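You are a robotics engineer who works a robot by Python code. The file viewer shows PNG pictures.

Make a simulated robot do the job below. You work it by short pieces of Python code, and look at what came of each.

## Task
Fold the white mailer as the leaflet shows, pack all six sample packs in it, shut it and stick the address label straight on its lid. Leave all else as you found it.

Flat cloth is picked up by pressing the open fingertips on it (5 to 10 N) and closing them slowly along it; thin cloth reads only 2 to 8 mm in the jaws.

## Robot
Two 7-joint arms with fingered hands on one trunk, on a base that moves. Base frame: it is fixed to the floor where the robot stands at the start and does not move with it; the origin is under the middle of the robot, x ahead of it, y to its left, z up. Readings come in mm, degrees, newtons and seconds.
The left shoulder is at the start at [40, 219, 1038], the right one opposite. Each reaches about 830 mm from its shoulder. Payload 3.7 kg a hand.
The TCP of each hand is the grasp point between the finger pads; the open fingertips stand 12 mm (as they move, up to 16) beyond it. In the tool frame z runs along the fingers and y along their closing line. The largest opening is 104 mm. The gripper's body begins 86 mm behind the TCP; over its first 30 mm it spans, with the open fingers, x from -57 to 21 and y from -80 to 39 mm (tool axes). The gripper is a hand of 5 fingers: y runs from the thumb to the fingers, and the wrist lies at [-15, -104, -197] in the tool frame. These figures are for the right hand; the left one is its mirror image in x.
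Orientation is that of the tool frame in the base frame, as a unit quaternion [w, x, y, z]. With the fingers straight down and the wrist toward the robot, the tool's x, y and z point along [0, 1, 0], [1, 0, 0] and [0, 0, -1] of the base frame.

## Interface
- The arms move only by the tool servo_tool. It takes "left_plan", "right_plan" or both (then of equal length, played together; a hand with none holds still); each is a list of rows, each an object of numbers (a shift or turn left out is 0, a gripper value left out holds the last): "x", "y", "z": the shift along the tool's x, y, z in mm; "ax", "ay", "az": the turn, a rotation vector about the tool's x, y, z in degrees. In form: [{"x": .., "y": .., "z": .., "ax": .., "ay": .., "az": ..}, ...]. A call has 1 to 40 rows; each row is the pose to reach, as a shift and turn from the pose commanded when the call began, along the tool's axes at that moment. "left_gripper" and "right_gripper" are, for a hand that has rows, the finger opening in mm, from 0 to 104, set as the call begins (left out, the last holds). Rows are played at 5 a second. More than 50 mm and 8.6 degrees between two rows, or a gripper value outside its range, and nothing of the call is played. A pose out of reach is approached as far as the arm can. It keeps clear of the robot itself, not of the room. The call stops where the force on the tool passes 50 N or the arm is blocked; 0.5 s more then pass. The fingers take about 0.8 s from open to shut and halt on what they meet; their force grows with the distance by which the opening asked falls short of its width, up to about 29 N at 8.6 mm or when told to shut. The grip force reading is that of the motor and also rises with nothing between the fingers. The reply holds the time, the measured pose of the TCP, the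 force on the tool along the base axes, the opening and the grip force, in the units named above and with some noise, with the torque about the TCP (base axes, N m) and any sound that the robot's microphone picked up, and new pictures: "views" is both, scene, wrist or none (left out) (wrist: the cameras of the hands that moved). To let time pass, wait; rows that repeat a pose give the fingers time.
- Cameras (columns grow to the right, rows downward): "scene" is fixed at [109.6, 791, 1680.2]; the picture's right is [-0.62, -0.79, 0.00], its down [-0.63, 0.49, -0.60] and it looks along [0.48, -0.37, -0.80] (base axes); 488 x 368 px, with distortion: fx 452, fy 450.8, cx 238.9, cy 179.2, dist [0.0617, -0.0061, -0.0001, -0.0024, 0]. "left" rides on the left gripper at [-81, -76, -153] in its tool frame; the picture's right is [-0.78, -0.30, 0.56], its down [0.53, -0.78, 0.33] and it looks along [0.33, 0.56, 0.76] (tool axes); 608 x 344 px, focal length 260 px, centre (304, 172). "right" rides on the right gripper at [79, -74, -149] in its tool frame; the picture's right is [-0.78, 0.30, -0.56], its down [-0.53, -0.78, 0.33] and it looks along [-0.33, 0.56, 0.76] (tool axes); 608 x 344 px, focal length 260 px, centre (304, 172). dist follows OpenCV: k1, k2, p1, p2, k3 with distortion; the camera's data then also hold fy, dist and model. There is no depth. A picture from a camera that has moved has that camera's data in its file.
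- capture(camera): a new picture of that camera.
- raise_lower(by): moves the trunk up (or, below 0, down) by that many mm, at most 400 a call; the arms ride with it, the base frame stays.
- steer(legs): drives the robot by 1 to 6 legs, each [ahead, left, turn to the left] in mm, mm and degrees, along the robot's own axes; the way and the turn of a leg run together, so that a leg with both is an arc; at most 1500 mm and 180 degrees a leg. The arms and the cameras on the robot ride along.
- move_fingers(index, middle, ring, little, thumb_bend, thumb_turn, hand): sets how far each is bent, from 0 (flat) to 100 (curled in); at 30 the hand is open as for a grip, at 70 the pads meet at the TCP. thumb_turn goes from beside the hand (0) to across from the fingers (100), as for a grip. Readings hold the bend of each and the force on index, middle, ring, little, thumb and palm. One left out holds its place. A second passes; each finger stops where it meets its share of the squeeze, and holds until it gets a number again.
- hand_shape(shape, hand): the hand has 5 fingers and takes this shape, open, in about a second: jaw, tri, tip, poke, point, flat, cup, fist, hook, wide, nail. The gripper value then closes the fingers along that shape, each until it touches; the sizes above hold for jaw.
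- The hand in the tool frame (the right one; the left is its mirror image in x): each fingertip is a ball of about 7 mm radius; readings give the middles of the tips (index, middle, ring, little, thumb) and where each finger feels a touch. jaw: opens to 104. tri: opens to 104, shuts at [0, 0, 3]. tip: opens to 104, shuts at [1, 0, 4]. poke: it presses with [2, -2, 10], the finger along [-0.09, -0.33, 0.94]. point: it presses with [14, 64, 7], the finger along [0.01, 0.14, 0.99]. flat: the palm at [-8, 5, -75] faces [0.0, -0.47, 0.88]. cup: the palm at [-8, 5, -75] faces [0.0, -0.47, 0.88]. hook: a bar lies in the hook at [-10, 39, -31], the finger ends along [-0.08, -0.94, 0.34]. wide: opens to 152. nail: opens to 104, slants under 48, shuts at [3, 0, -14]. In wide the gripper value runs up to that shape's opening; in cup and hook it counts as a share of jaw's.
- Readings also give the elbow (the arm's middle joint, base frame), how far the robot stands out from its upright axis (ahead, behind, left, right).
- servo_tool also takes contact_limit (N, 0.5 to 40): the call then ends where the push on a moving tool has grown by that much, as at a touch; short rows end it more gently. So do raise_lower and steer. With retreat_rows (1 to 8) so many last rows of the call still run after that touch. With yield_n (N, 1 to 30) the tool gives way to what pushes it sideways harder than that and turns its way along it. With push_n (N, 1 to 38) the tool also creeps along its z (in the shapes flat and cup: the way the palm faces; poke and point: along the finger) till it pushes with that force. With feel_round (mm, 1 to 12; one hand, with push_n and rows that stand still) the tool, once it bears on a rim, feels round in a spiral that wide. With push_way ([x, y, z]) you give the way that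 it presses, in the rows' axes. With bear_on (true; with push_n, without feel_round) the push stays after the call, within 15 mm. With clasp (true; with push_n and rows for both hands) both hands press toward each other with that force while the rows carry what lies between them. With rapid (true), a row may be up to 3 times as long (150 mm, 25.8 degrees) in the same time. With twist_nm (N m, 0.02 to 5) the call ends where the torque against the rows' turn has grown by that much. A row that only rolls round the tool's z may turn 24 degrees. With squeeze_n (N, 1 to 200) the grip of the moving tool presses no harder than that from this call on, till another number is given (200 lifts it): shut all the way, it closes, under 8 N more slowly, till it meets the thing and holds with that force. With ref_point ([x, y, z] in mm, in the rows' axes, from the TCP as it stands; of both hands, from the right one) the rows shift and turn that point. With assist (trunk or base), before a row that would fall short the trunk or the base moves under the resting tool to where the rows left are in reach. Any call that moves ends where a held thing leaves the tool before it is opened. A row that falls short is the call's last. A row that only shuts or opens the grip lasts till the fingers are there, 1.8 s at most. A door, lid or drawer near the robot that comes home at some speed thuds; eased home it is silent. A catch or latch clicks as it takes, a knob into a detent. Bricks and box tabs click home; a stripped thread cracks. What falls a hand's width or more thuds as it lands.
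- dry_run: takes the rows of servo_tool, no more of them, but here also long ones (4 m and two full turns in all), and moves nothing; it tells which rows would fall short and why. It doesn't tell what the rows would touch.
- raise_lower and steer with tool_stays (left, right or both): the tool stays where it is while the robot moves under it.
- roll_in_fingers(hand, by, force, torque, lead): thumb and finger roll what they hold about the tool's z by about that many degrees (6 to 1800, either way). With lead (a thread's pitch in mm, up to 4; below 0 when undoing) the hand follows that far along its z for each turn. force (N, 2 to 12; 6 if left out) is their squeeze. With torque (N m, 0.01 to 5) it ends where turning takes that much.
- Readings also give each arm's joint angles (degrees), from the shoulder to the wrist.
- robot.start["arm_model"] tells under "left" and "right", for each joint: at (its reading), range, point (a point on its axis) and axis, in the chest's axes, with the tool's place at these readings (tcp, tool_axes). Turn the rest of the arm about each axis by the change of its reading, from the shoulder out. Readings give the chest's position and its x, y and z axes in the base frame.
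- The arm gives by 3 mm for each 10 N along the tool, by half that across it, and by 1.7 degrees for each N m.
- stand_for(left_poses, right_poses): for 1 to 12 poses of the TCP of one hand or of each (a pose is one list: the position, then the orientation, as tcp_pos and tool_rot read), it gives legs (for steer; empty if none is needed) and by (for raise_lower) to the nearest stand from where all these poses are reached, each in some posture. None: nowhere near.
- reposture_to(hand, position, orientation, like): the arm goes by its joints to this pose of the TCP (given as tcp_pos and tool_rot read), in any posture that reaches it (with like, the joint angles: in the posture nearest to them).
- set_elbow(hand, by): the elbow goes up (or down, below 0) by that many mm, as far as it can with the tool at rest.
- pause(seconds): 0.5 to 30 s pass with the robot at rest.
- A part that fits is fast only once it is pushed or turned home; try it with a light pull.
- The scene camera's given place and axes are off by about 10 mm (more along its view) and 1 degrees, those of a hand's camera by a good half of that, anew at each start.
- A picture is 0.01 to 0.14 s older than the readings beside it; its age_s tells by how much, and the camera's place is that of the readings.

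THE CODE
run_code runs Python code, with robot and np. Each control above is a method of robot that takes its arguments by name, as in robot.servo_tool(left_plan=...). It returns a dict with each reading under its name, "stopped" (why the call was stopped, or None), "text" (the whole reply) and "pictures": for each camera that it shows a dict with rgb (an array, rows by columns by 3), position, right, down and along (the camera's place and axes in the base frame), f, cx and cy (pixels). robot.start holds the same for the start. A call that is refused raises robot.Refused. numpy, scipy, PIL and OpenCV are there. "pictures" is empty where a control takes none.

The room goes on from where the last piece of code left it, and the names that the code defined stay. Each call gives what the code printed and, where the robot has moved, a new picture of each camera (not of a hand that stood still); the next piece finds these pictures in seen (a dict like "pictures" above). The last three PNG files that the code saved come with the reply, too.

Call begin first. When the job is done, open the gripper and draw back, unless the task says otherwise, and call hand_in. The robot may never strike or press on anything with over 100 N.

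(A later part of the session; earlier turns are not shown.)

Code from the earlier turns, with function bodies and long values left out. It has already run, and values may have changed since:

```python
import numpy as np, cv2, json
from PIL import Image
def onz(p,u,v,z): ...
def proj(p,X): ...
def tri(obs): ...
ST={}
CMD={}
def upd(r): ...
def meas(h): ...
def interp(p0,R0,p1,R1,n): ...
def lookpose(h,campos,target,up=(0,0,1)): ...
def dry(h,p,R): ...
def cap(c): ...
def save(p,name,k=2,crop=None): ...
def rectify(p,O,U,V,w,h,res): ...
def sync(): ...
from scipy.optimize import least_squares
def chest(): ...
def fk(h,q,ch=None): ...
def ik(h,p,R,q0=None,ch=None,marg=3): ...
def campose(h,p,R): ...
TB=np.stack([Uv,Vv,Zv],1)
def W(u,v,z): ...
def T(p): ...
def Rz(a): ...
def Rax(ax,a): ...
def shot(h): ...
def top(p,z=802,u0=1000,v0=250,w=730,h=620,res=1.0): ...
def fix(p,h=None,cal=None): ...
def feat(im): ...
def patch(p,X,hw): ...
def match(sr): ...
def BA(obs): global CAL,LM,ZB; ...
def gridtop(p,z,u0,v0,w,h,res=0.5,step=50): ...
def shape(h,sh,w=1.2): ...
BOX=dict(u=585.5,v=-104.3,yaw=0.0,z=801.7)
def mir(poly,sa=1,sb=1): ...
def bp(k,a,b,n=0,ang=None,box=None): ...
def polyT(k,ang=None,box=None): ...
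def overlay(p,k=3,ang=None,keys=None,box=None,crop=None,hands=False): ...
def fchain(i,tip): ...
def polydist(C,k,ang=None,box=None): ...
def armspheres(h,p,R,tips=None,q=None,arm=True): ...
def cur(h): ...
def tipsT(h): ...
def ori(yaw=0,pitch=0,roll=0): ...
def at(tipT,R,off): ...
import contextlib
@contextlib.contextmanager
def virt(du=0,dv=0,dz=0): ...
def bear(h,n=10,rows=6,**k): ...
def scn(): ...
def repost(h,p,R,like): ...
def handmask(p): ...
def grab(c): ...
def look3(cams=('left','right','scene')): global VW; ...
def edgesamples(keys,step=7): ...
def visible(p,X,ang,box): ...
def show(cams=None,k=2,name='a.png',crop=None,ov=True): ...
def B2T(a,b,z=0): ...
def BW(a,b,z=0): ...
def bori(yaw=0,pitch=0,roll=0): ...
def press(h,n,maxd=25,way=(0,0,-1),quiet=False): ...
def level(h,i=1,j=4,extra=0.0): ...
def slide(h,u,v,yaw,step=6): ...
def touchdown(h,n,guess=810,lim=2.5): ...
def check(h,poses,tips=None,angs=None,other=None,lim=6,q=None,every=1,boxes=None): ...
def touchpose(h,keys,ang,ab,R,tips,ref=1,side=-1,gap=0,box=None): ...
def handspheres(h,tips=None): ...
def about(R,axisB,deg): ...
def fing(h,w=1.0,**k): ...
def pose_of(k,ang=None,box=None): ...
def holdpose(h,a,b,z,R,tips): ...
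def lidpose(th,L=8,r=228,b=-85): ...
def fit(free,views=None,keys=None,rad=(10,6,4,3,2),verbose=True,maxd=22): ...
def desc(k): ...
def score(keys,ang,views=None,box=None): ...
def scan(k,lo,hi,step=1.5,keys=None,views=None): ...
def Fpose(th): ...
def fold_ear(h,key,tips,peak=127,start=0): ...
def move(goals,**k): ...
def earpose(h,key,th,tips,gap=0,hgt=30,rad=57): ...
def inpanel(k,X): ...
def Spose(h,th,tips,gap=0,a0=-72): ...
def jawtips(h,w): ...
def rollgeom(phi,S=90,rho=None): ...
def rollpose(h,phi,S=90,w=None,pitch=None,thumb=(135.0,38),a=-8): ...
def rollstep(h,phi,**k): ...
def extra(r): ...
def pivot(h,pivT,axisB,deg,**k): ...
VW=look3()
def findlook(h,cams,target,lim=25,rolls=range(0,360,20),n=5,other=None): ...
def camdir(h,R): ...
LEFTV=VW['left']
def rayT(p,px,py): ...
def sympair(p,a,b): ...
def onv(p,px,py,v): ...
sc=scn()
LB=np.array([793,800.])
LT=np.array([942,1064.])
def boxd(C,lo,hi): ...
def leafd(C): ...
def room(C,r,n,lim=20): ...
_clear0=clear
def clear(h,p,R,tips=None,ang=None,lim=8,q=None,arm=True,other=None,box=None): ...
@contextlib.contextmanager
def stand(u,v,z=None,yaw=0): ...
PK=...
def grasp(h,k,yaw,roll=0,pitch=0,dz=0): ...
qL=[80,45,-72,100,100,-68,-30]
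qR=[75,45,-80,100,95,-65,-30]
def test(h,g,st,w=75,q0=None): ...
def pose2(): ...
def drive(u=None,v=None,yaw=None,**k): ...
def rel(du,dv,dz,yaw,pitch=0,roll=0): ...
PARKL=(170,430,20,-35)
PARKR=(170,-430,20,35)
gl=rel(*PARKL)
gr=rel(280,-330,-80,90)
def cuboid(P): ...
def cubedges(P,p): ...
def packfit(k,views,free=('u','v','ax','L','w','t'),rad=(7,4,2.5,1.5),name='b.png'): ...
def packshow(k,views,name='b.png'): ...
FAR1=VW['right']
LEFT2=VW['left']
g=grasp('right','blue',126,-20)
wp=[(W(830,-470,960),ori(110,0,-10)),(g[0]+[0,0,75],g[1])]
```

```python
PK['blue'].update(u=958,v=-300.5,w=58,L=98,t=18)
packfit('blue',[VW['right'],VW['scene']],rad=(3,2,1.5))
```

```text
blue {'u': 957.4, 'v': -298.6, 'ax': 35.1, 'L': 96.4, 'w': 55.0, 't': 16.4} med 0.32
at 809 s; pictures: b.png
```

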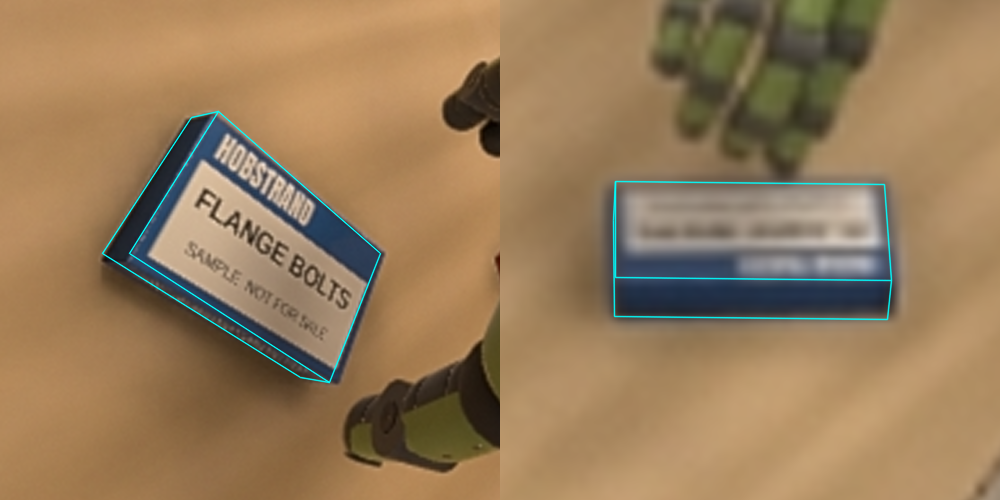

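```python
PK['blue'].update(u=958,v=-300,w=58)
HELD={}
def pick(h,k,yaw,roll=0,pitch=0,sq=10,dz=0,wopen=None):
    g=grasp(h,k,yaw,roll,pitch,dz);w=wopen or PK[k]['w']+24
    r=move({h:(g[0]+[0,0,30],g[1])},step=20,quiet=True,**{h+'_gripper':w})
    r=move({h:g},step=5,hold=1,quiet=True,contact_limit=4)
    print('down',r.get('stopped'),T(r[h+'_ft_force']),tipsT(h)[:,2],r[h+'_finger forces'])
    if r.get('stopped') and tipsT(h)[:,2].min()>811.5: return False
    if r.get('stopped'): move({h:(CMD[h][0]+[0,0,1.5],None)},quiet=True)
    r=move({h:(None,None)},hold=10,quiet=True,squeeze_n=sq,**{h+'_gripper':0})
    print('shut',r[h+'_width'],r[h+'_finger forces'],T(r[h+'_ft_force']),tipsT(h)[:,2])
    p,R=meas(h);t=tipsT(h)
    HELD[h]=dict(k=k,R=R,yaw=yaw,roll=roll,pitch=pitch,off=R.T@(W(PK[k]['u'],PK[k]['v'],800)-p));HELD[h]['off'][1]=(ST[h+'_fingertips'][4][1]+min(ST[h+'_fingertips'][0][1],ST[h+'_fingertips'][1][1]))/2
    r=move({h:(CMD[h][0]+[0,0,16],None)},step=4,quiet=True)
    r=move({h:(CMD[h][0]+[0,0,40],None)},step=12,hold=5,quiet=True)
    print('up',r[h+'_width'],r[h+'_finger forces'],T(r[h+'_ft_force']),r.get('stopped'));return True
g=grasp('right','blue',125,-13);check('right',[g],jawtips('right',82),lim=20)
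pick('right','blue',125,-13)
look3(('right','scene'));save(VW['right'],'a.png',2)
```

```text
r 0 [ 955.7 -301.6  814.7] [  75    9  -71   37  107  -83 -106]  {'table': (2.5, 'index3')}
down None [-0.2  0.8  0.3] [809.8 813.3 820.7 838.9 811.7] [0.0, 0.0, 0.0, 0.0, 0.1, 0.1]
shut 50.7 [4.9, 3.4, 1.1, 0.1, 9.2, 0.0] [-0.1 -0.4 -0.3] [810.  815.  823.  836.9 812.8]
up 50.5 [4.8, 3.8, 0.7, 0.0, 8.7, 0.1] [-0.3  0.1 -1.1] None
at 820 s; pictures: scene, right, a.png
```

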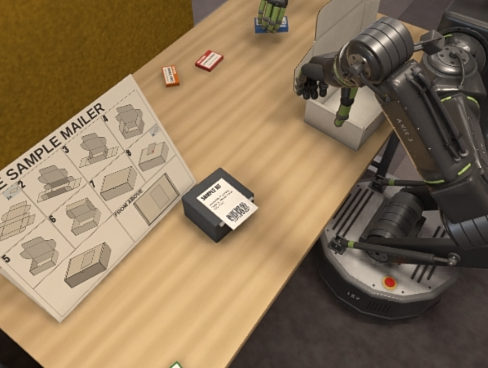

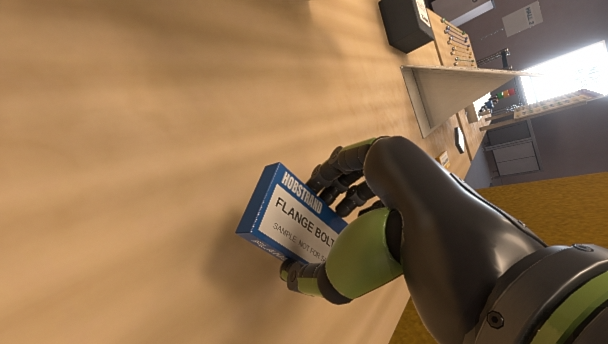

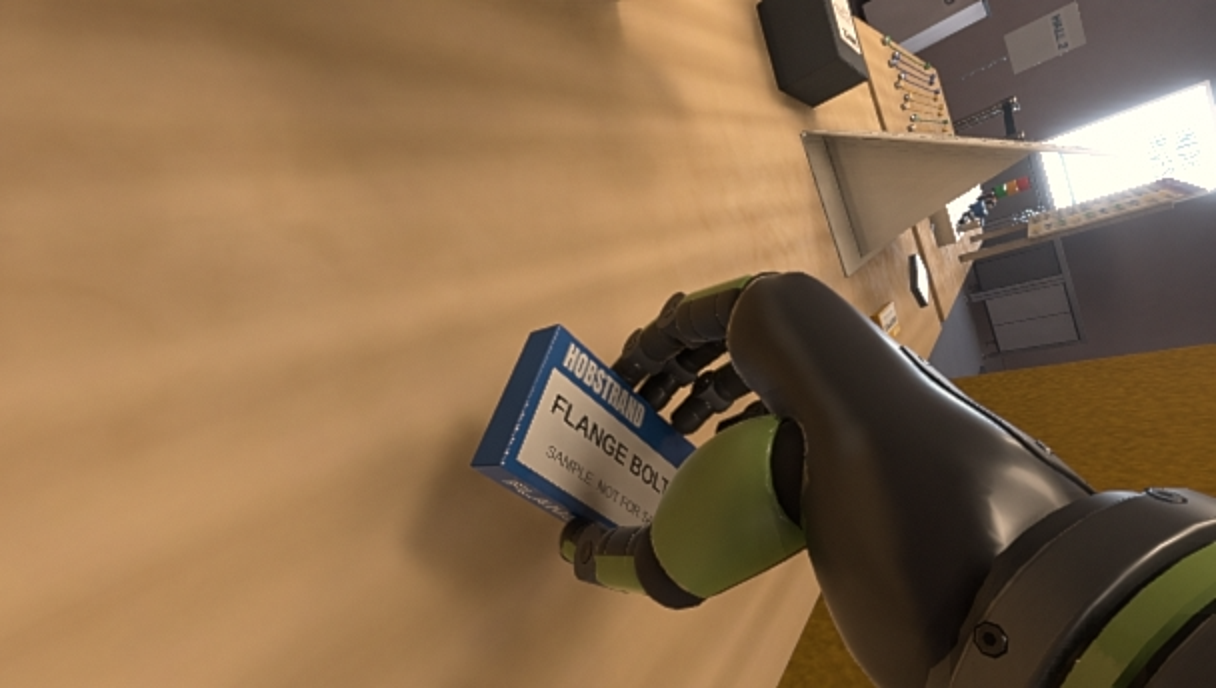

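```python
BLK1=VW['right']
wp=[(W(830,-470,960),ori(110,0,-13)),(W(640,-560,1010),ori(90,0,-13))]
check('right',wp,lim=25)
r=move({'right':wp},step=25)
drive(150,-200,0)
def placepose(h,a,b,z,yaw):
    H=HELD[h];R=bori(yaw,H['pitch'],H['roll']);return at(B2T(a,b,z),R,H['off'])
g=placepose('right',8,42,1.4,90);up=(g[0]+[0,0,135]+W(-25,0,0),g[1])
wp=[(BW(-60,-200,190),g[1]),up]
check('right',wp+[(g[0]+[0,0,60],g[1]),g],lim=15,other=cur('left'))
r=move({'right':wp},step=25)
look3();fit(['u','v','yaw']);show()
```

```text
r 0 [ 830. -470.  960.] [ 77  55 -62  96 115 -84 -73]  {}
r 1 [ 640. -560. 1010.] [ 81 103 -58 132 132 -75 -62]  {}
  [right off by 4.7 mm 0.4 deg]
right: p=[773.0, -361.4, 1013.6] F=[0.4, 0.1, -1.8] w=49.4 ff=[5.0, 3.9, 0.7, 0.0, 9.1, 0.0]
  >right joints allow a turn about the tool's z of: [40.0, -160.0]
drive [ 151.  -198.4   -0.1] z 1103.2 None []
r 0 [ 524.7 -377.8  991.7] [ 81  68 -62 126 107 -70 -32]  {}
r 1 [ 579.8 -139.7  953.7] [ 85  22 -75 106  79 -66  -6]  {}
r 2 [ 604.8 -139.7  878.7] [ 77  22 -80 101  74 -59 -12]  {}
r 3 [ 604.8 -139.7  818.7] [ 71  22 -83  99  68 -53 -14]  {'base': (3.7, 'index3'), 'EBl': (14.8, 'middle1'), 'Il': (8.8, 'middle1'), 'table': (6.2, 'index3')}
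right: p=[596.2, 28.2, 952.0] F=[0.2, 0.2, -2.0] w=49.2 ff=[5.0, 4.4, 0.7, 0.1, 10.0, 0.1]
  >right joints allow a turn about the tool's z of: [160.0, -170.0]
{'u': 599.0, 'v': -179.9, 'yaw': -4.4} med 0.38 n 1020
at 831 s; pictures: scene, right, left
```

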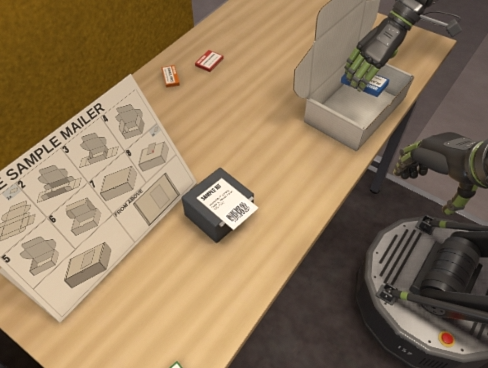

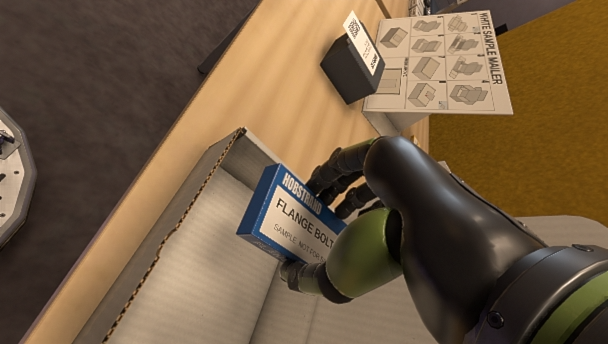

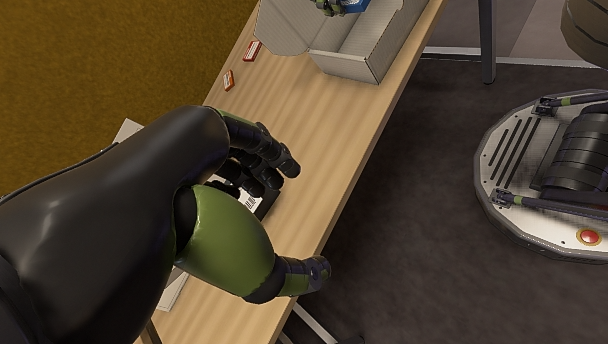

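```python
def place(h,a,b,z,yaw):
    g=placepose(h,a,b,z,yaw)
    r=move({h:[(g[0]+[0,0,max(25,95-z)],g[1]),(g[0]+[0,0,12],g[1])]},step=15,quiet=True,contact_limit=5) if False else move({h:[(g[0]+[0,0,max(25,95-z)],g[1]),(g[0]+[0,0,14],g[1])]},step=15,quiet=True)
    print('near',T(r[h+'_ft_force']),r[h+'_finger forces'])
    r=move({h:(g[0]-[0,0,6],g[1])},step=2,quiet=True,contact_limit=3)
    print('touch',bool(r.get('stopped')),'dz',round(ST[h+'_tcp_pos'][2]-g[0][2],1),T(r[h+'_ft_force']),r[h+'_finger forces'])
    if not r.get('stopped'): return False
    w=r[h+'_width']
    r=move({h:(None,None)},hold=7,quiet=True,squeeze_n=200,**{h+'_gripper':float(w+15)})
    print('open',r[h+'_width'],r[h+'_finger forces'],extra(r))
    r=move({h:(CMD[h][0]+[0,0,24],None)},step=8,quiet=True)
    r=move({h:(g[0]+[0,0,135-z]+W(-25,0,0),None)},step=20,quiet=True)
    k=HELD.pop(h)['k'];c=B2T(a,b,z);PK[k].update(u=c[0],v=c[1],z0=c[2],ax=BOX['yaw']+yaw-90);return True
place('right',8,42,1.4,90)
look3();fit(['u','v','yaw']);show()
```

```text
near [ 0.7 -0.3 -1.7] [5.3, 3.5, 0.5, 0.0, 9.4, 0.0]
touch True dz 3.1 [-0.6 -0.8 -0.1] [5.2, 3.7, 3.8, 0.1, 9.7, 0.0]
open 66.2 [0.0, 0.0, 0.1, 0.0, 0.0, 0.1] []
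{'u': 598.1, 'v': -179.7, 'yaw': -4.4} med 0.43 n 1051
at 841 s; pictures: scene, right
```

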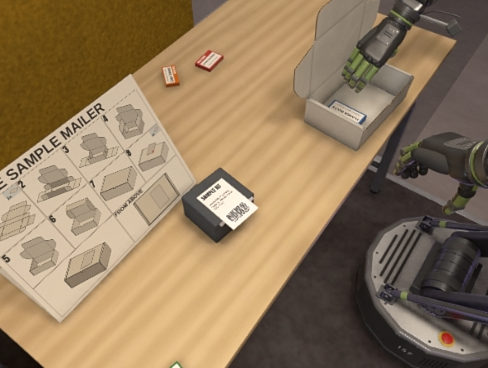

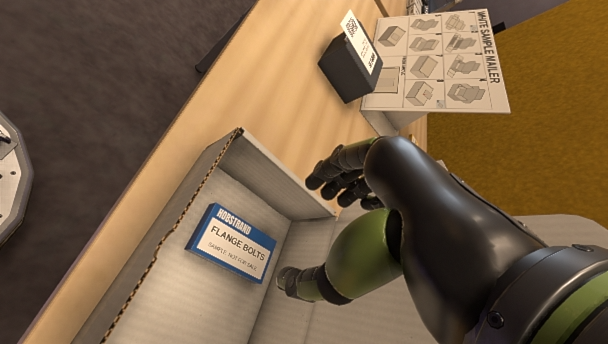

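```python
packfit('red',[sc,LEFT2,VW['left']],rad=(4,2.5,1.5),name='a.png')
packfit('orange',[sc,LEFT2,VW['left'],FAR1],rad=(4,2.5,1.5),name='b.png')
ims=[gridtop(p,812,1220,780,520,280,res=0.5) for p in(FAR1,BLK1)]
Image.fromarray(np.vstack(ims)).save('c.png')
```

```text
red {'u': 1051.4, 'v': -107.7, 'ax': 94.0, 'L': 72.5, 'w': 55.3, 't': 8.5} med 0.3
orange {'u': 1098.8, 'v': 13.5, 'ax': -39.0, 'L': 76.5, 'w': 36.5, 't': 10.0} med 0.38
at 841 s; pictures: a.png, b.png, c.png
```

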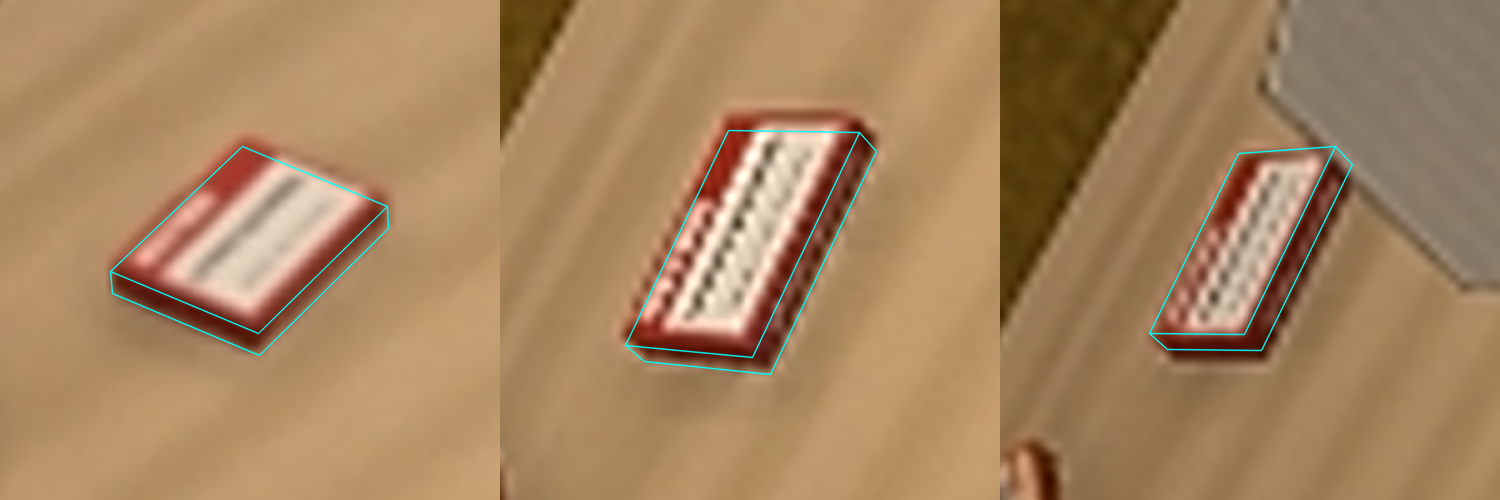

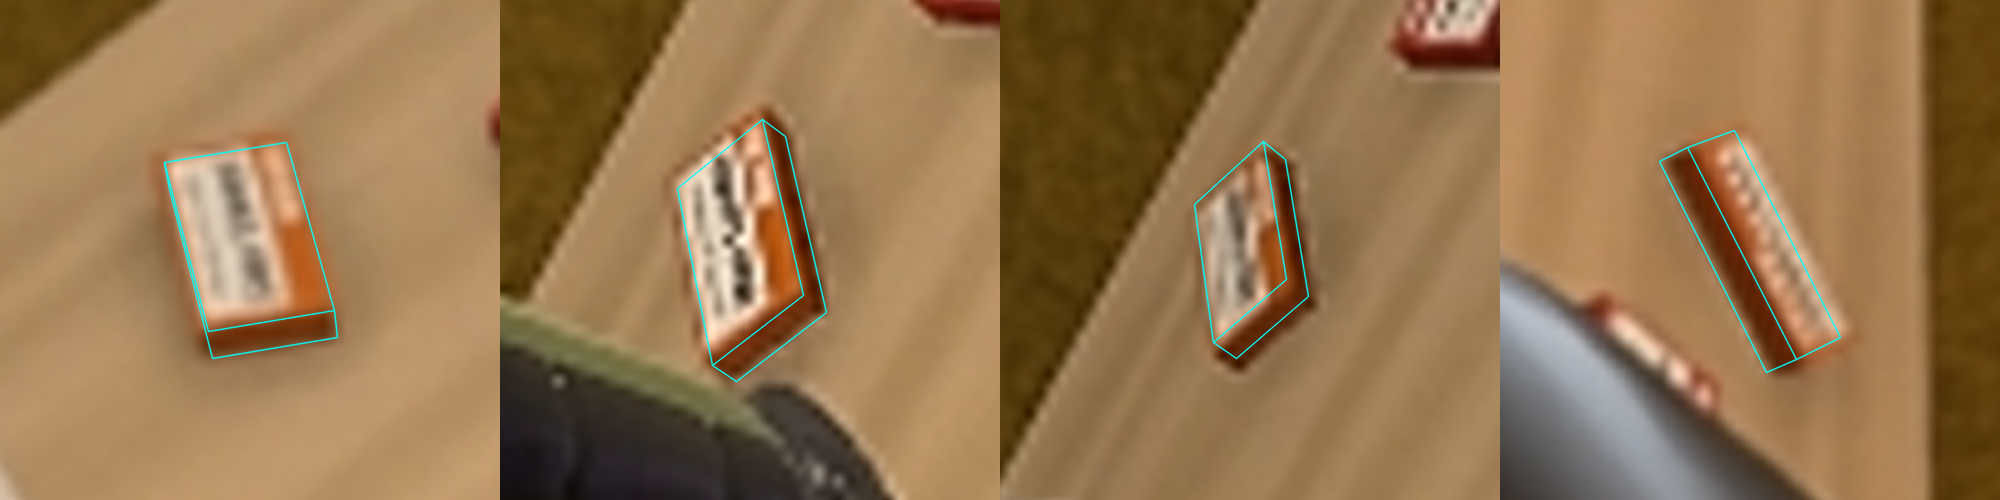

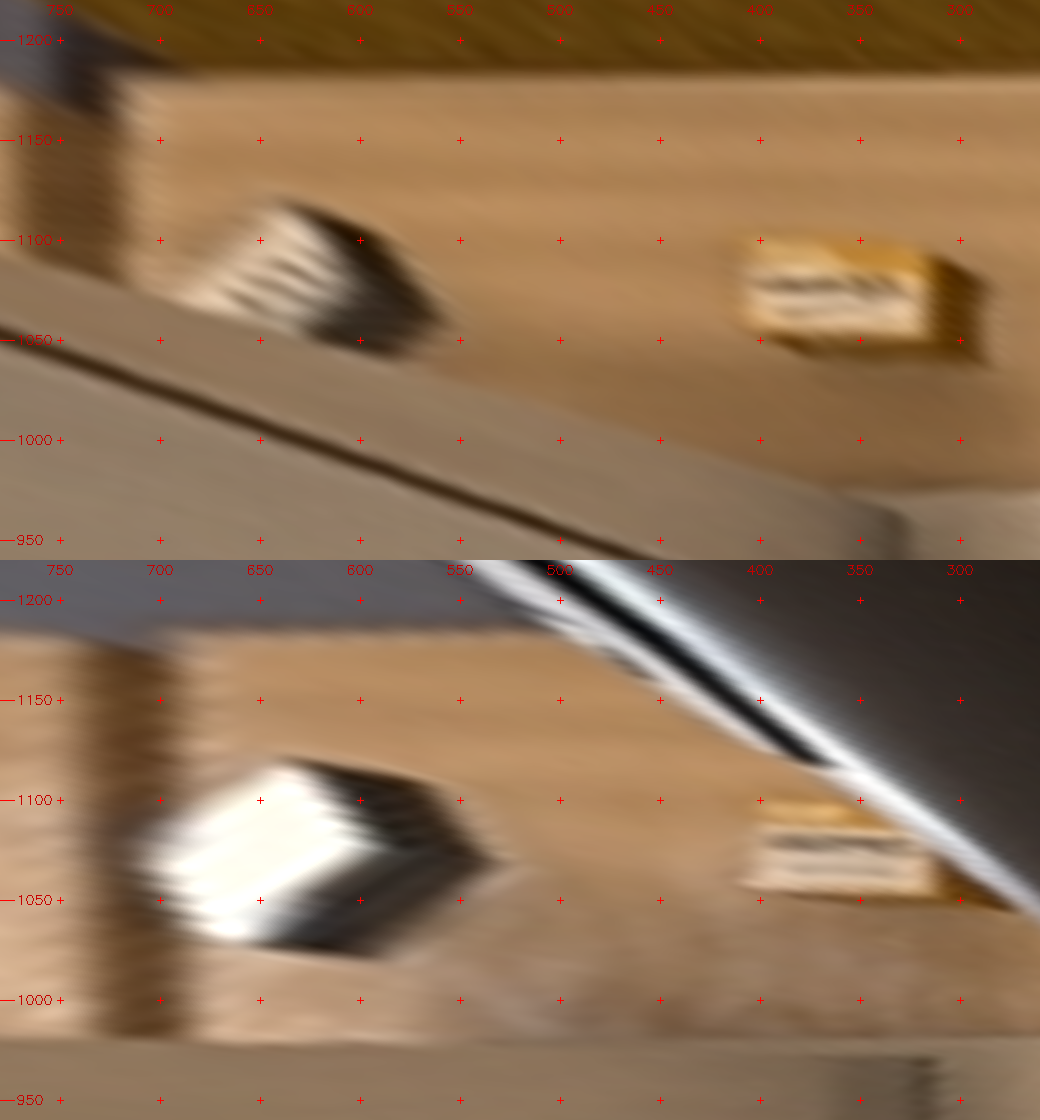

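```python
PK['red'].update(t=11,w=54,L=75);PK['orange'].update(t=12,w=39,L=80)
PK['yellow']=dict(u=1076,v=360,ax=88,L=90,w=48,t=11);PK['black']=dict(u=1072,v=645,ax=-49,L=88,w=56,t=13)
for st in ((370,-10,None,-25),(390,-20,None,-30),(400,-30,None,-30)):
    test('left',grasp('left','red',4),st);test('left',grasp('left','orange',51),st)
print('yellow')
for st in ((400,180,None,45),(420,180,None,45),(420,230,None,45),(420,130,None,45),(420,200,None,60)):
    for ro in (0,12): test('right',grasp('right','yellow',-2,ro),st)
    test('right',grasp('right','yellow',88,-10),st,w=104)
print('black')
for st in ((380,400,None,-45),(400,380,None,-45),(400,380,None,-30)):
    for yw,ro in ((41,0),(41,-15),(-139,0),(-139,15),(-49,0)): test('left',grasp('left','black',yw,ro),st)
```

```text
l (370, -10, None, -25) [ 73  25 -77  66  39 -76  74] e 0 0 sw 533 elbow [ 805.  155. 1023.] {'table': (2.5, 'index3')}
l (370, -10, None, -25) [ 81  22 -89  44  49 -88 101] e 0 0 sw 581 elbow [ 810.  138. 1055.] {'table': (2.5, 'index3')}
l (390, -20, None, -30) [ 68  36 -72  80  36 -82  78] e 0 0 sw 492 elbow [ 836.  170. 1010.] {'table': (2.5, 'index3')}
l (390, -20, None, -30) [ 75  37 -80  63  44 -96 106] e 0 0 sw 540 elbow [ 843.  171. 1039.] {'table': (2.5, 'index3')}
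l (400, -30, None, -30) [ 67  38 -71  85  35 -84  78] e 0 0 sw 479 elbow [ 843.  173. 1006.] {'table': (2.5, 'index3')}
l (400, -30, None, -30) [ 73  40 -78  68  43 -98 107] e 0 0 sw 528 elbow [ 851.  177. 1034.] {'table': (2.5, 'index3')}
yellow
r (400, 180, None, 45) [ 70  44 -74  79  39 -83  83] e 0 0 sw 497 elbow [ 892.   68. 1024.] {'Dl': (22.5, 'upper'), 'table': (2.5, 'index3'), 'leaflet': (-22.0, 'fore')}
r (400, 180, None, 45) [ 62  50 -65  86  36 -75  88] e 0 0 sw 474 elbow [ 886.   28. 1006.] {'Dl': (6.5, 'upper'), 'table': (2.5, 'middle3'), 'leaflet': (-9.5, 'fore')}
r (400, 180, None, 45) [ 71  55 -77  72  92 -48 -35] e 0 0 sw 517 elbow [ 894.   10. 1042.] {'Dl': (15.0, 'upper'), 'table': (2.5, 'index3')}
r (420, 180, None, 45) [ 68  44 -73  83  38 -86  85] e 0 0 sw 482 elbow [ 911.   64. 1019.] {'Dl': (22.7, 'upper'), 'table': (2.5, 'index3'), 'leaflet': (-16.6, 'fore')}
r (420, 180, None, 45) [ 60  50 -64  91  35 -78  90] e 0 0 sw 457 elbow [ 904.   23. 1002.] {'Dl': (6.7, 'upper'), 'table': (2.5, 'middle3'), 'leaflet': (-7.0, 'fore')}
r (420, 180, None, 45) [ 71  57 -78  78  88 -47 -29] e 0 0 sw 499 elbow [ 912.   -0. 1044.] {'Dl': (16.9, 'upper'), 'table': (2.5, 'index3')}
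r (420, 230, None, 45) [ 65  53 -71  92  38 -85  85] e 0 0 sw 453 elbow [ 909.   64. 1021.] {'table': (2.5, 'index3'), 'leaflet': (-17.3, 'fore')}
r (420, 230, None, 45) [ 57  59 -64  98  37 -75  91] e 0 0 sw 431 elbow [ 900.   24. 1014.] {'table': (2.5, 'middle3'), 'leaflet': (-8.4, 'fore')}
r (420, 230, None, 45) [ 69  65 -78  84  92 -45 -33] e 0 0 sw 481 elbow [ 903.    6. 1052.] {'table': (2.5, 'index3')}
r (420, 130, None, 45) [ 72  36 -77  73  39 -84  85] e 0 0 sw 515 elbow [ 906.   65. 1025.] {'Dl': (8.0, 'upper'), 'table': (2.5, 'index3'), 'leaflet': (-18.6, 'fore')}
r (420, 130, None, 45) [ 64  42 -67  82  34 -78  90] e 0 0 sw 487 elbow [ 904.   23. 1000.] {'L': (25.7, 'upper'), 'T': (27.2, 'upper'), 'Dl': (-6.4, 'upper'), 'table': (2.5, 'middle3'), 'leaflet': (-6.9, 'fore')}
r (420, 130, None, 45) [ 73  48 -78  70  87 -48 -28] e 0 0 sw 522 elbow [ 916.   -3. 1040.] {'L': (22.8, 'upper'), 'T': (18.4, 'upper'), 'Dl': (6.5, 'upper'), 'table': (2.5, 'index3')}
r (420, 200, None, 60) [ 64  73 -75 101  43 -83  95] e 0 0 sw 419 elbow [ 940.   63. 1058.] {'table': (2.5, 'index3'), 'leaflet': (-14.9, 'fore')}
r (420, 200, None, 60) [ 62  80 -77 106  42 -70 104] e 0 0 sw 398 elbow [ 932.   26. 1073.] {'table': (2.5, 'middle3'), 'leaflet': (-8.5, 'fore')}
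r (420, 200, None, 60) [ 68  86 -84  93  95 -37 -28] e 0 0 sw 449 elbow [ 925.    3. 1088.] {'table': (2.5, 'index3')}
black
l (380, 400, None, -45) [ 71  97 -91  96  51 -71  99] e 0 0 sw 437 elbow [ 773.  763. 1111.] {'table': (2.5, 'index3'), 'leaflet': (-48.5, 'fore')}
l (380, 400, None, -45) [  84  106 -105  102   45  -58  107] e 0 0 sw 414 elbow [ 733.  793. 1106.] {'table': (2.5, 'ring3'), 'leaflet': (-48.8, 'fore')}
l (380, 400, None, -45) [  71   64  -76    8  110 -112 -150] e 10 2 sw 611 elbow [ 863.  616. 1058.] {'table': (2.5, 'index3'), 'leaflet': (-42.9, 'fore'), 'partition': (0.3, 'wrist')}
l (380, 400, None, -45) [  63   69  -62   10  113 -110 -157] e 0 0 sw 611 elbow [ 852.  645. 1054.] {'table': (2.5, 'index3'), 'leaflet': (-51.4, 'fore'), 'partition': (28.3, 'fore')}
l (380, 400, None, -45) [  81  104 -103   76  127  -42  -51] e 0 0 sw 505 elbow [ 742.  787. 1108.] {'table': (2.5, 'index3'), 'leaflet': (6.5, 'fore')}
l (400, 380, None, -45) [ 74 102 -95 100  50 -70  99] e 0 0 sw 421 elbow [ 772.  760. 1115.] {'table': (2.5, 'index3'), 'leaflet': (-47.8, 'fore')}
l (400, 380, None, -45) [  90  111 -109  106   43  -58  104] e 0 0 sw 401 elbow [ 726.  789. 1097.] {'table': (2.5, 'ring3'), 'leaflet': (-49.1, 'fore')}
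l (400, 380, None, -45) [  73   66 -102    8  133 -112 -153] e 4 1 sw 611 elbow [ 879.  608. 1057.] {'table': (2.5, 'index3'), 'leaflet': (-37.6, 'fore'), 'partition': (-0.3, 'fore')}
l (400, 380, None, -45) [  53   80  -68   29  131 -103 -152] e 0 0 sw 601 elbow [ 844.  681. 1067.] {'table': (2.5, 'index3'), 'leaflet': (-39.6, 'fore'), 'partition': (28.1, 'fore')}
l (400, 380, None, -45) [  86  109 -106   79  125  -43  -52] e 0 0 sw 497 elbow [ 740.  781. 1104.] {'table': (2.5, 'index3'), 'leaflet': (4.9, 'fore')}
l (400, 380, None, -30) [ 64  78 -76  92  46 -78  93] e 0 0 sw 453 elbow [ 766.  772. 1070.] {'table': (2.5, 'index3'), 'leaflet': (-51.5, 'fore')}
l (400, 380, None, -30) [ 64  86 -81  99  44 -61 106] e 0 0 sw 427 elbow [ 733.  802. 1089.] {'table': (2.5, 'ring3'), 'leaflet': (-47.6, 'fore')}
l (400, 380, None, -30) [  77   47  -70    8   97 -111 -147] e 17 4 sw 611 elbow [ 848.  626. 1060.] {'table': (2.5, 'index3'), 'leaflet': (-48.0, 'fore'), 'partition': (0.3, 'wrist')}
l (400, 380, None, -30) [  75   51  -64    8  104 -109 -156] e 5 1 sw 611 elbow [ 841.  648. 1056.] {'table': (2.5, 'index3'), 'leaflet': (-42.4, 'fore')}
l (400, 380, None, -30) [ 64  85 -80  73 119 -45 -45] e 0 0 sw 514 elbow [ 738.  799. 1087.] {'table': (2.5, 'index3'), 'leaflet': (10.0, 'fore')}
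at 841 s; pictures: none, as the robot has not moved
```

```python
gr=rel(*PARKR);wp=[(BW(-70,-150,200),bori(70)),gr]
check('right',wp,lim=20)
r=move({'right':wp},quiet=True)
drive(370,-15,-25)
g=grasp('left','red',4)
wp=[(W(830,110,1020),ori(-15)),(W(980,-50,930),ori(0)),(g[0]+[0,0,70],g[1])]
check('left',wp+[g],jawtips('left',80),lim=25)
look3();show(ov=False)
```

```text
r 0 [ 516.9 -324.  1001.7] [ 81  56 -58 126  98 -76   5]  {}
r 1 [ 320.8 -627.1 1122.9] [  96  119  -44  116  132 -102  -20]  {}
drive [367.1 -11.3 -25.4] z 1106.1 None []
l 0 [ 830.  110. 1020.] [ 79  81 -50 137  76 -95  62]  {}
l 1 [980. -50. 930.] [ 77  41 -68  98  45 -95  73]  {}
l 2 [1051.5 -109.7  883.5] [ 77  26 -71  69  40 -84  69]  {}
l 3 [1051.5 -109.7  813.5] [ 71  25 -74  66  36 -77  72]  {'table': (2.5, 'index3')}
at 849 s; pictures: scene, right, left
```

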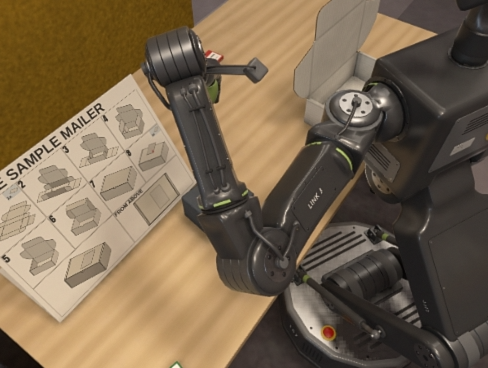

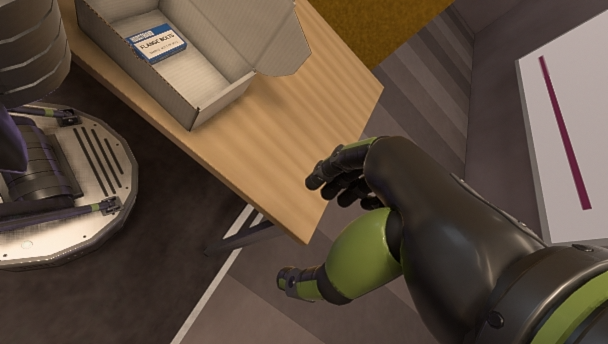

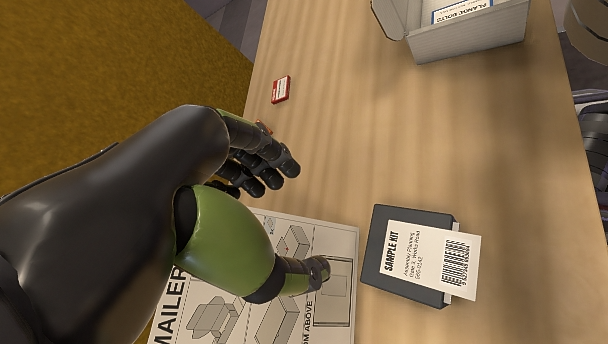

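```python
wp=[(W(860,120,1060),ori(-25)),(W(980,-40,940),ori(-5)),(g[0]+[0,0,70],g[1])]
check('left',wp,jawtips('left',80),lim=25)
r=move({'left':wp},step=25,left_gripper=82)
print(T(ST['left_elbow']))
look3(('left','scene'));packfit('red',[VW['left'],sc],rad=(3,2,1.5))
```

```text
l 0 [ 860.  120. 1060.] [ 81  80 -47 126  83 -93  43]  {}
l 1 [980. -40. 940.] [ 76  44 -65 100  47 -93  66]  {}
l 2 [1051.5 -109.7  883.5] [ 76  26 -70  69  39 -85  68]  {}
left: p=[1040.3, 186.9, 882.2] F=[0.1, 0.7, 1.0] w=81.9 ff=[0.0, 0.0, 0.0, 0.0, 0.0, 0.0]
  >left joints allow a turn about the tool's z of: [100.0, -50.0]
[ 806.2  146.7 1021.9]
red {'u': 1052.5, 'v': -108.7, 'ax': 95.1, 'L': 74.1, 'w': 54.3, 't': 6.9} med 0.12
at 855 s; pictures: scene, left, b.png
```

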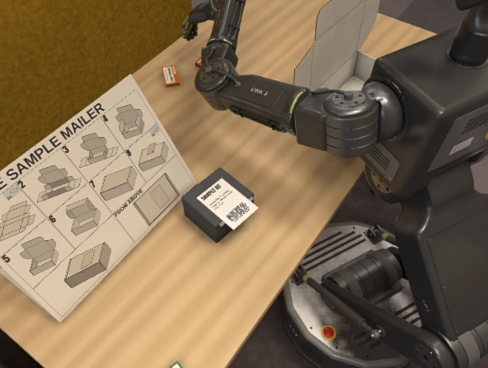

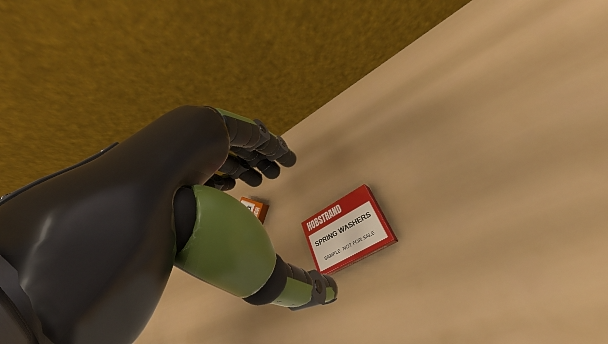

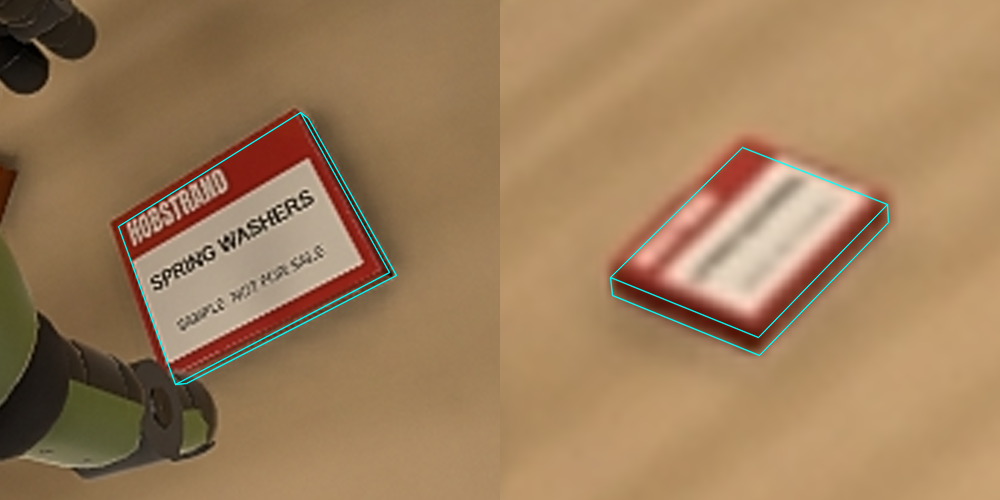

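```python
PK['red'].update(t=11.5)
def pick(h,k,yaw,roll=0,pitch=1.0,sq=10,dz=-1.8,wopen=None,up=40):
    g=grasp(h,k,yaw,roll,pitch,dz);w=wopen or PK[k]['w']+22
    r=move({h:(g[0]+[0,0,25],g[1])},step=20,hold=2,quiet=True,**{h+'_gripper':w})
    r=move({h:g},step=4,hold=2,quiet=True,contact_limit=3)
    print('down',r.get('stopped'),T(r[h+'_ft_force']),tipsT(h)[:,2],r[h+'_finger forces'])
    if r.get('stopped') and tipsT(h)[:,2].min()>811: return False
    if not r.get('stopped') and tipsT(h)[:,2].min()>808.3:
        r=move({h:(CMD[h][0]-[0,0,tipsT(h)[:,2].min()-807.5],None)},step=1,hold=2,quiet=True,contact_limit=2);print(' more',tipsT(h)[:,2],r[h+'_finger forces'])
    r=move({h:(None,None)},hold=10,quiet=True,squeeze_n=sq,**{h+'_gripper':0})
    print('shut',r[h+'_width'],r[h+'_finger forces'],T(r[h+'_ft_force']),tipsT(h)[:,2])
    p,R=meas(h);t=tipsT(h)
    HELD[h]=dict(k=k,R=R,yaw=yaw,roll=roll,pitch=pitch,off=R.T@(W(PK[k]['u'],PK[k]['v'],800)-p));HELD[h]['off'][1]=(ST[h+'_fingertips'][4][1]+min(ST[h+'_fingertips'][0][1],ST[h+'_fingertips'][1][1]))/2
    if r[h+'_width']<25: print('missed');return False
    r=move({h:(CMD[h][0]+[0,0,16],None)},step=4,quiet=True)
    r=move({h:(CMD[h][0]+[0,0,up],None)},step=12,hold=5,quiet=True)
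    print('up',r[h+'_width'],r[h+'_finger forces'],T(r[h+'_ft_force']),r.get('stopped'));return True
pick('left','red',5)
look3(('left',));save(VW['left'],'a.png',2)
```

```text
down None [-0.4  0.   1. ] [808.9 808.2 812.8 825.8 807.8] [0.0, 0.0, 0.1, 0.0, 0.6, 0.0]
shut 47.0 [4.8, 3.7, 1.6, 0.0, 12.1, 0.0] [ 0.5 -0.9  1.3] [807.8 808.5 811.3 823.8 807.6]
up 47.0 [5.4, 3.8, 1.5, 0.0, 10.6, 0.0] [-1.  -0.5 -1.2] None
at 865 s; pictures: scene, left, a.png
```

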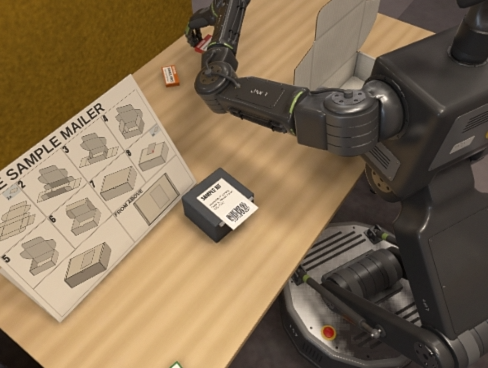

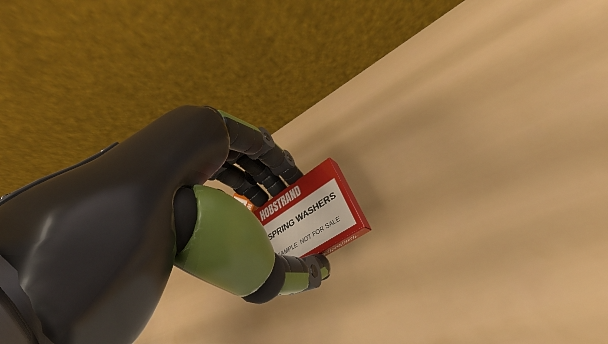

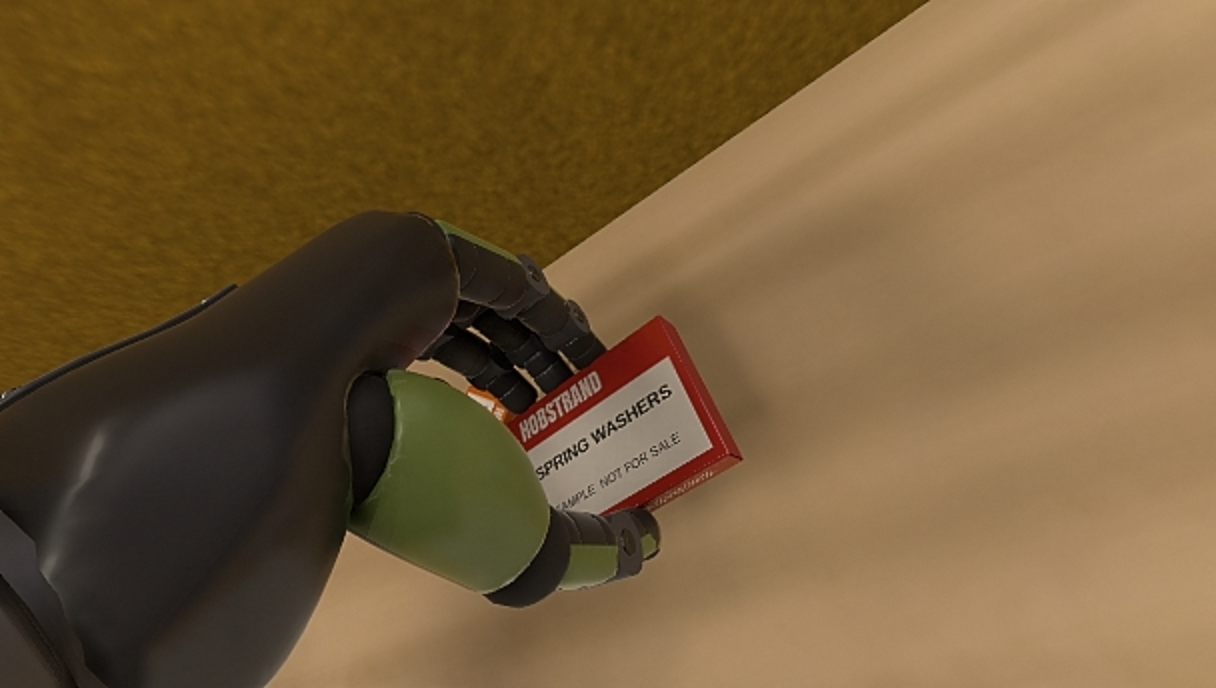

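```python
wpback=[(W(980,-40,940),ori(-5)),(W(860,120,1060),ori(-25))]
r=move({'left':wpback},step=25,quiet=True)
drive(150,-40)
g=placepose('left',8,-42,1.4,-90);up=(g[0]+[0,0,135]+W(-25,0,0),g[1])
wp=[(BW(-50,190,210),bori(-70)),up]
check('left',wp+[(g[0]+[0,0,60],g[1]),g],lim=15,other=cur('right'))
r=move({'left':wp},step=25)
look3();fit(['u','v','yaw']);show()
```

```text
drive [148.9 -38.8 -25.4] z 1105.1 None []
l 0 [ 562.7   13.5 1011.7] [ 61  74 -33 131  99 -80   7]  {}
l 1 [ 576.2 -225.3  949.7] [ 70  28 -55 102  78 -79  -3]  {}
l 2 [ 601.2 -225.3  874.7] [ 62  29 -58  97  75 -71 -12]  {}
l 3 [ 601.2 -225.3  814.7] [ 56  29 -61  95  71 -65 -15]  {'base': (1.0, 'thumb3'), 'EBr': (14.9, 'middle1'), 'Ir': (7.7, 'middle1'), 'table': (3.5, 'thumb3')}
left: p=[617.5, -54.7, 946.1] F=[-0.3, -1.0, 0.9] w=47.0 ff=[5.1, 4.0, 1.4, 0.1, 10.7, 0.1]
  >left joints allow a turn about the tool's z of: [150.0, -200.0]
{'u': 596.5, 'v': -183.8, 'yaw': -4.0} med 0.5 n 668
at 876 s; pictures: scene, right, left
```

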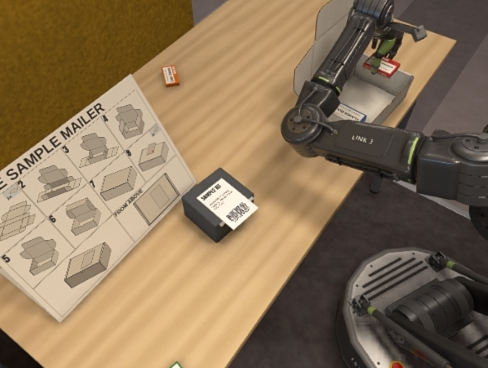

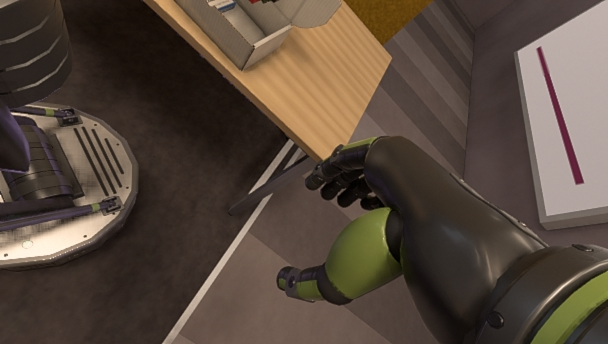

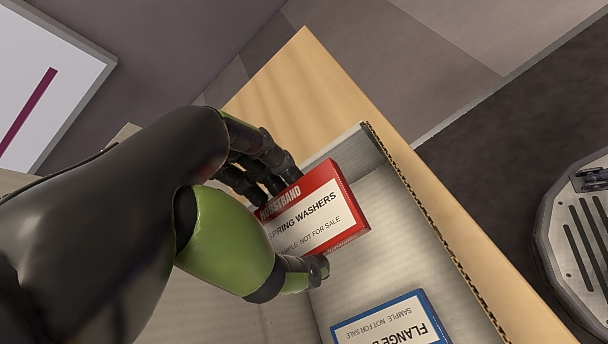

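```python
place('left',8,-42,1.4,-90)
look3(('left',));save(VW['left'],'a.png',1.5)
wp=[(BW(-50,190,210),bori(-70)),(W(640,100,1060),ori(-25))]
check('left',wp,lim=15)
r=move({'left':wp},step=30,quiet=True)
drive(385,-15)
g=grasp('left','orange',51,0,1)
wp=[(W(980,40,960),ori(10)),(g[0]+[0,0,70],g[1])]
check('left',wp+[g],jawtips('left',64),lim=25)
```

```text
near [-0.5 -0.1  0.1] [5.2, 4.0, 1.4, 0.1, 10.6, 0.1]
touch True dz -0.1 [ 0.2 -1.8 -0.8] [5.1, 4.0, 1.4, 0.0, 10.5, 0.0]
open 62.8 [0.0, 0.0, 0.0, 0.0, 0.0, 0.0] []
l 0 [ 559.7    9.2 1011.7] [ 61  74 -33 132  99 -80   8]  {}
l 1 [ 640.  100. 1060.] [ 68  81 -31 126  84 -94  41]  {}
drive [389.1 -15.7 -25.4] z 1104.4 None []
l 0 [980.  40. 960.] [  67   51  -50  110   44 -108   73]  {}
l 1 [1100.4   12.2  883.1] [  73   26  -59   59   26 -106   93]  {}
l 2 [1100.4   12.2  813.1] [ 67  25 -60  55  24 -99  96]  {'table': (2.5, 'thumb3')}
at 893 s; pictures: scene, right, left, a.png
```

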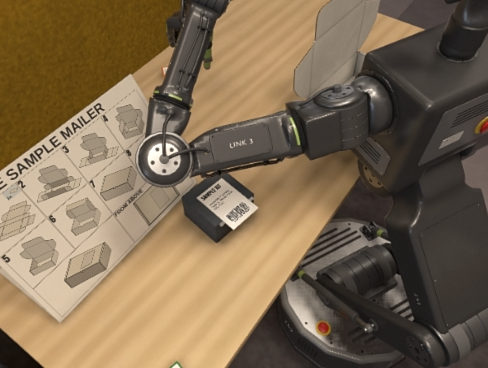

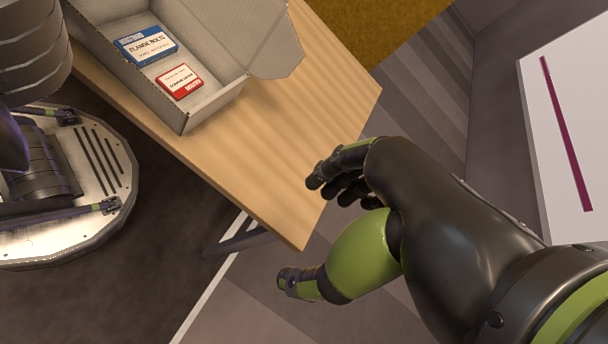

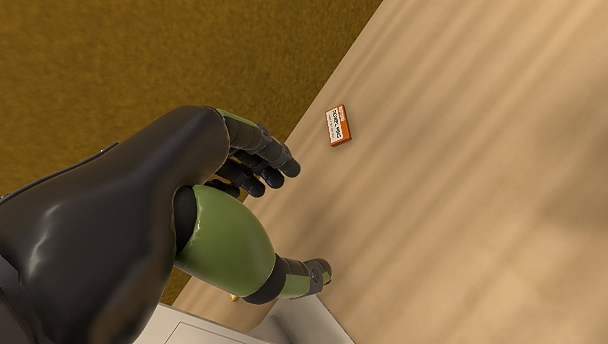

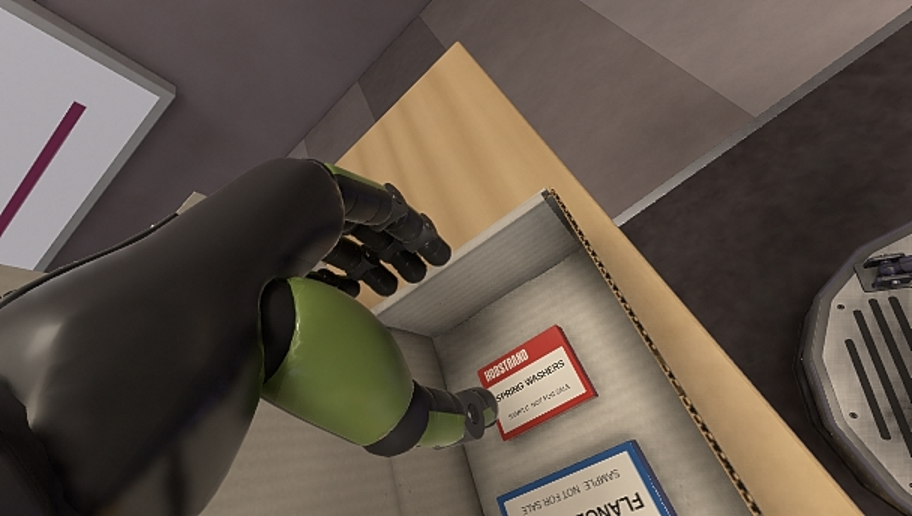

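```python
print(T(ST['left_elbow']),room(*cur('left'),lim=200))
def fine(h,wp,n=4):
    p0,R0=CMD[h];out=[]
    for p,R in wp: out+=interp(p0,R0,p,R,n);p0,R0=p,R
    return out
def pathclear(h,wp,tips=None,n=4,lim=25,other=None):
    q=np.array(ST[h+'_joint angles']);worst={}
    for p,R in fine(h,wp,n):
        q,e,ea=ik(h,p,R,q)
        if e>1.5 or ea>1: worst['SHORT']=(round(e),round(ea),T(p))
        for k,v in clear(h,p,R,tips,q=q,lim=lim,other=other).items():
            if k not in worst or v[0]<worst[k][0]: worst[k]=v
    print(h,np.round(q),'elbow',T(fk(h,q)[2][3]),worst);return worst
pathclear('left',wp,lim=70)
```

```text
[ 711.3  417.5 1093.3] {'leaflet': (112.5, 'little3')}
left [  73.   26.  -59.   59.   26. -106.   93.] elbow [ 826.8  152.7 1030.4] {'leaflet': (32.6, 'upper'), 'partition': (60.8, 'index1')}
at 893 s; pictures: none, as the robot has not moved
```

```python
wp=[(W(930,-40,1010),ori(-10)),(W(1030,-50,940),ori(20)),(g[0]+[0,0,70],g[1])]
wz=pathclear('left',wp,lim=70)
if wz.get('leaflet',(99,))[0]>35 and 'SHORT' not in wz:
    r=move({'left':wp},step=25,left_gripper=64);print(T(ST['left_elbow']),room(*cur('left'),lim=200))
    look3(('left','scene'));packfit('orange',[VW['left'],sc],free=('u','v','ax','L','w'),rad=(3,2,1.5))
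```

```text
left [  74.   26.  -61.   59.   28. -106.   94.] elbow [ 827.8  154.5 1034.7] {'leaflet': (40.6, 'upper'), 'partition': (60.8, 'index1')}
left: p=[1053.0, 319.1, 882.4] F=[-0.6, -1.0, -0.2] w=64.5 ff=[0.0, 0.0, 0.0, 0.0, 0.1, 0.0]
  >left joints allow a turn about the tool's z of: [140.0, -30.0]
[ 832.2  163.4 1048.9] {'leaflet': (78.2, 'upper'), 'partition': (60.0, 'index1')}
orange {'u': 1100.5, 'v': 14.0, 'ax': -39.5, 'L': 74.5, 'w': 36.6, 't': 12} med 0.29
at 898 s; pictures: scene, left, b.png
```

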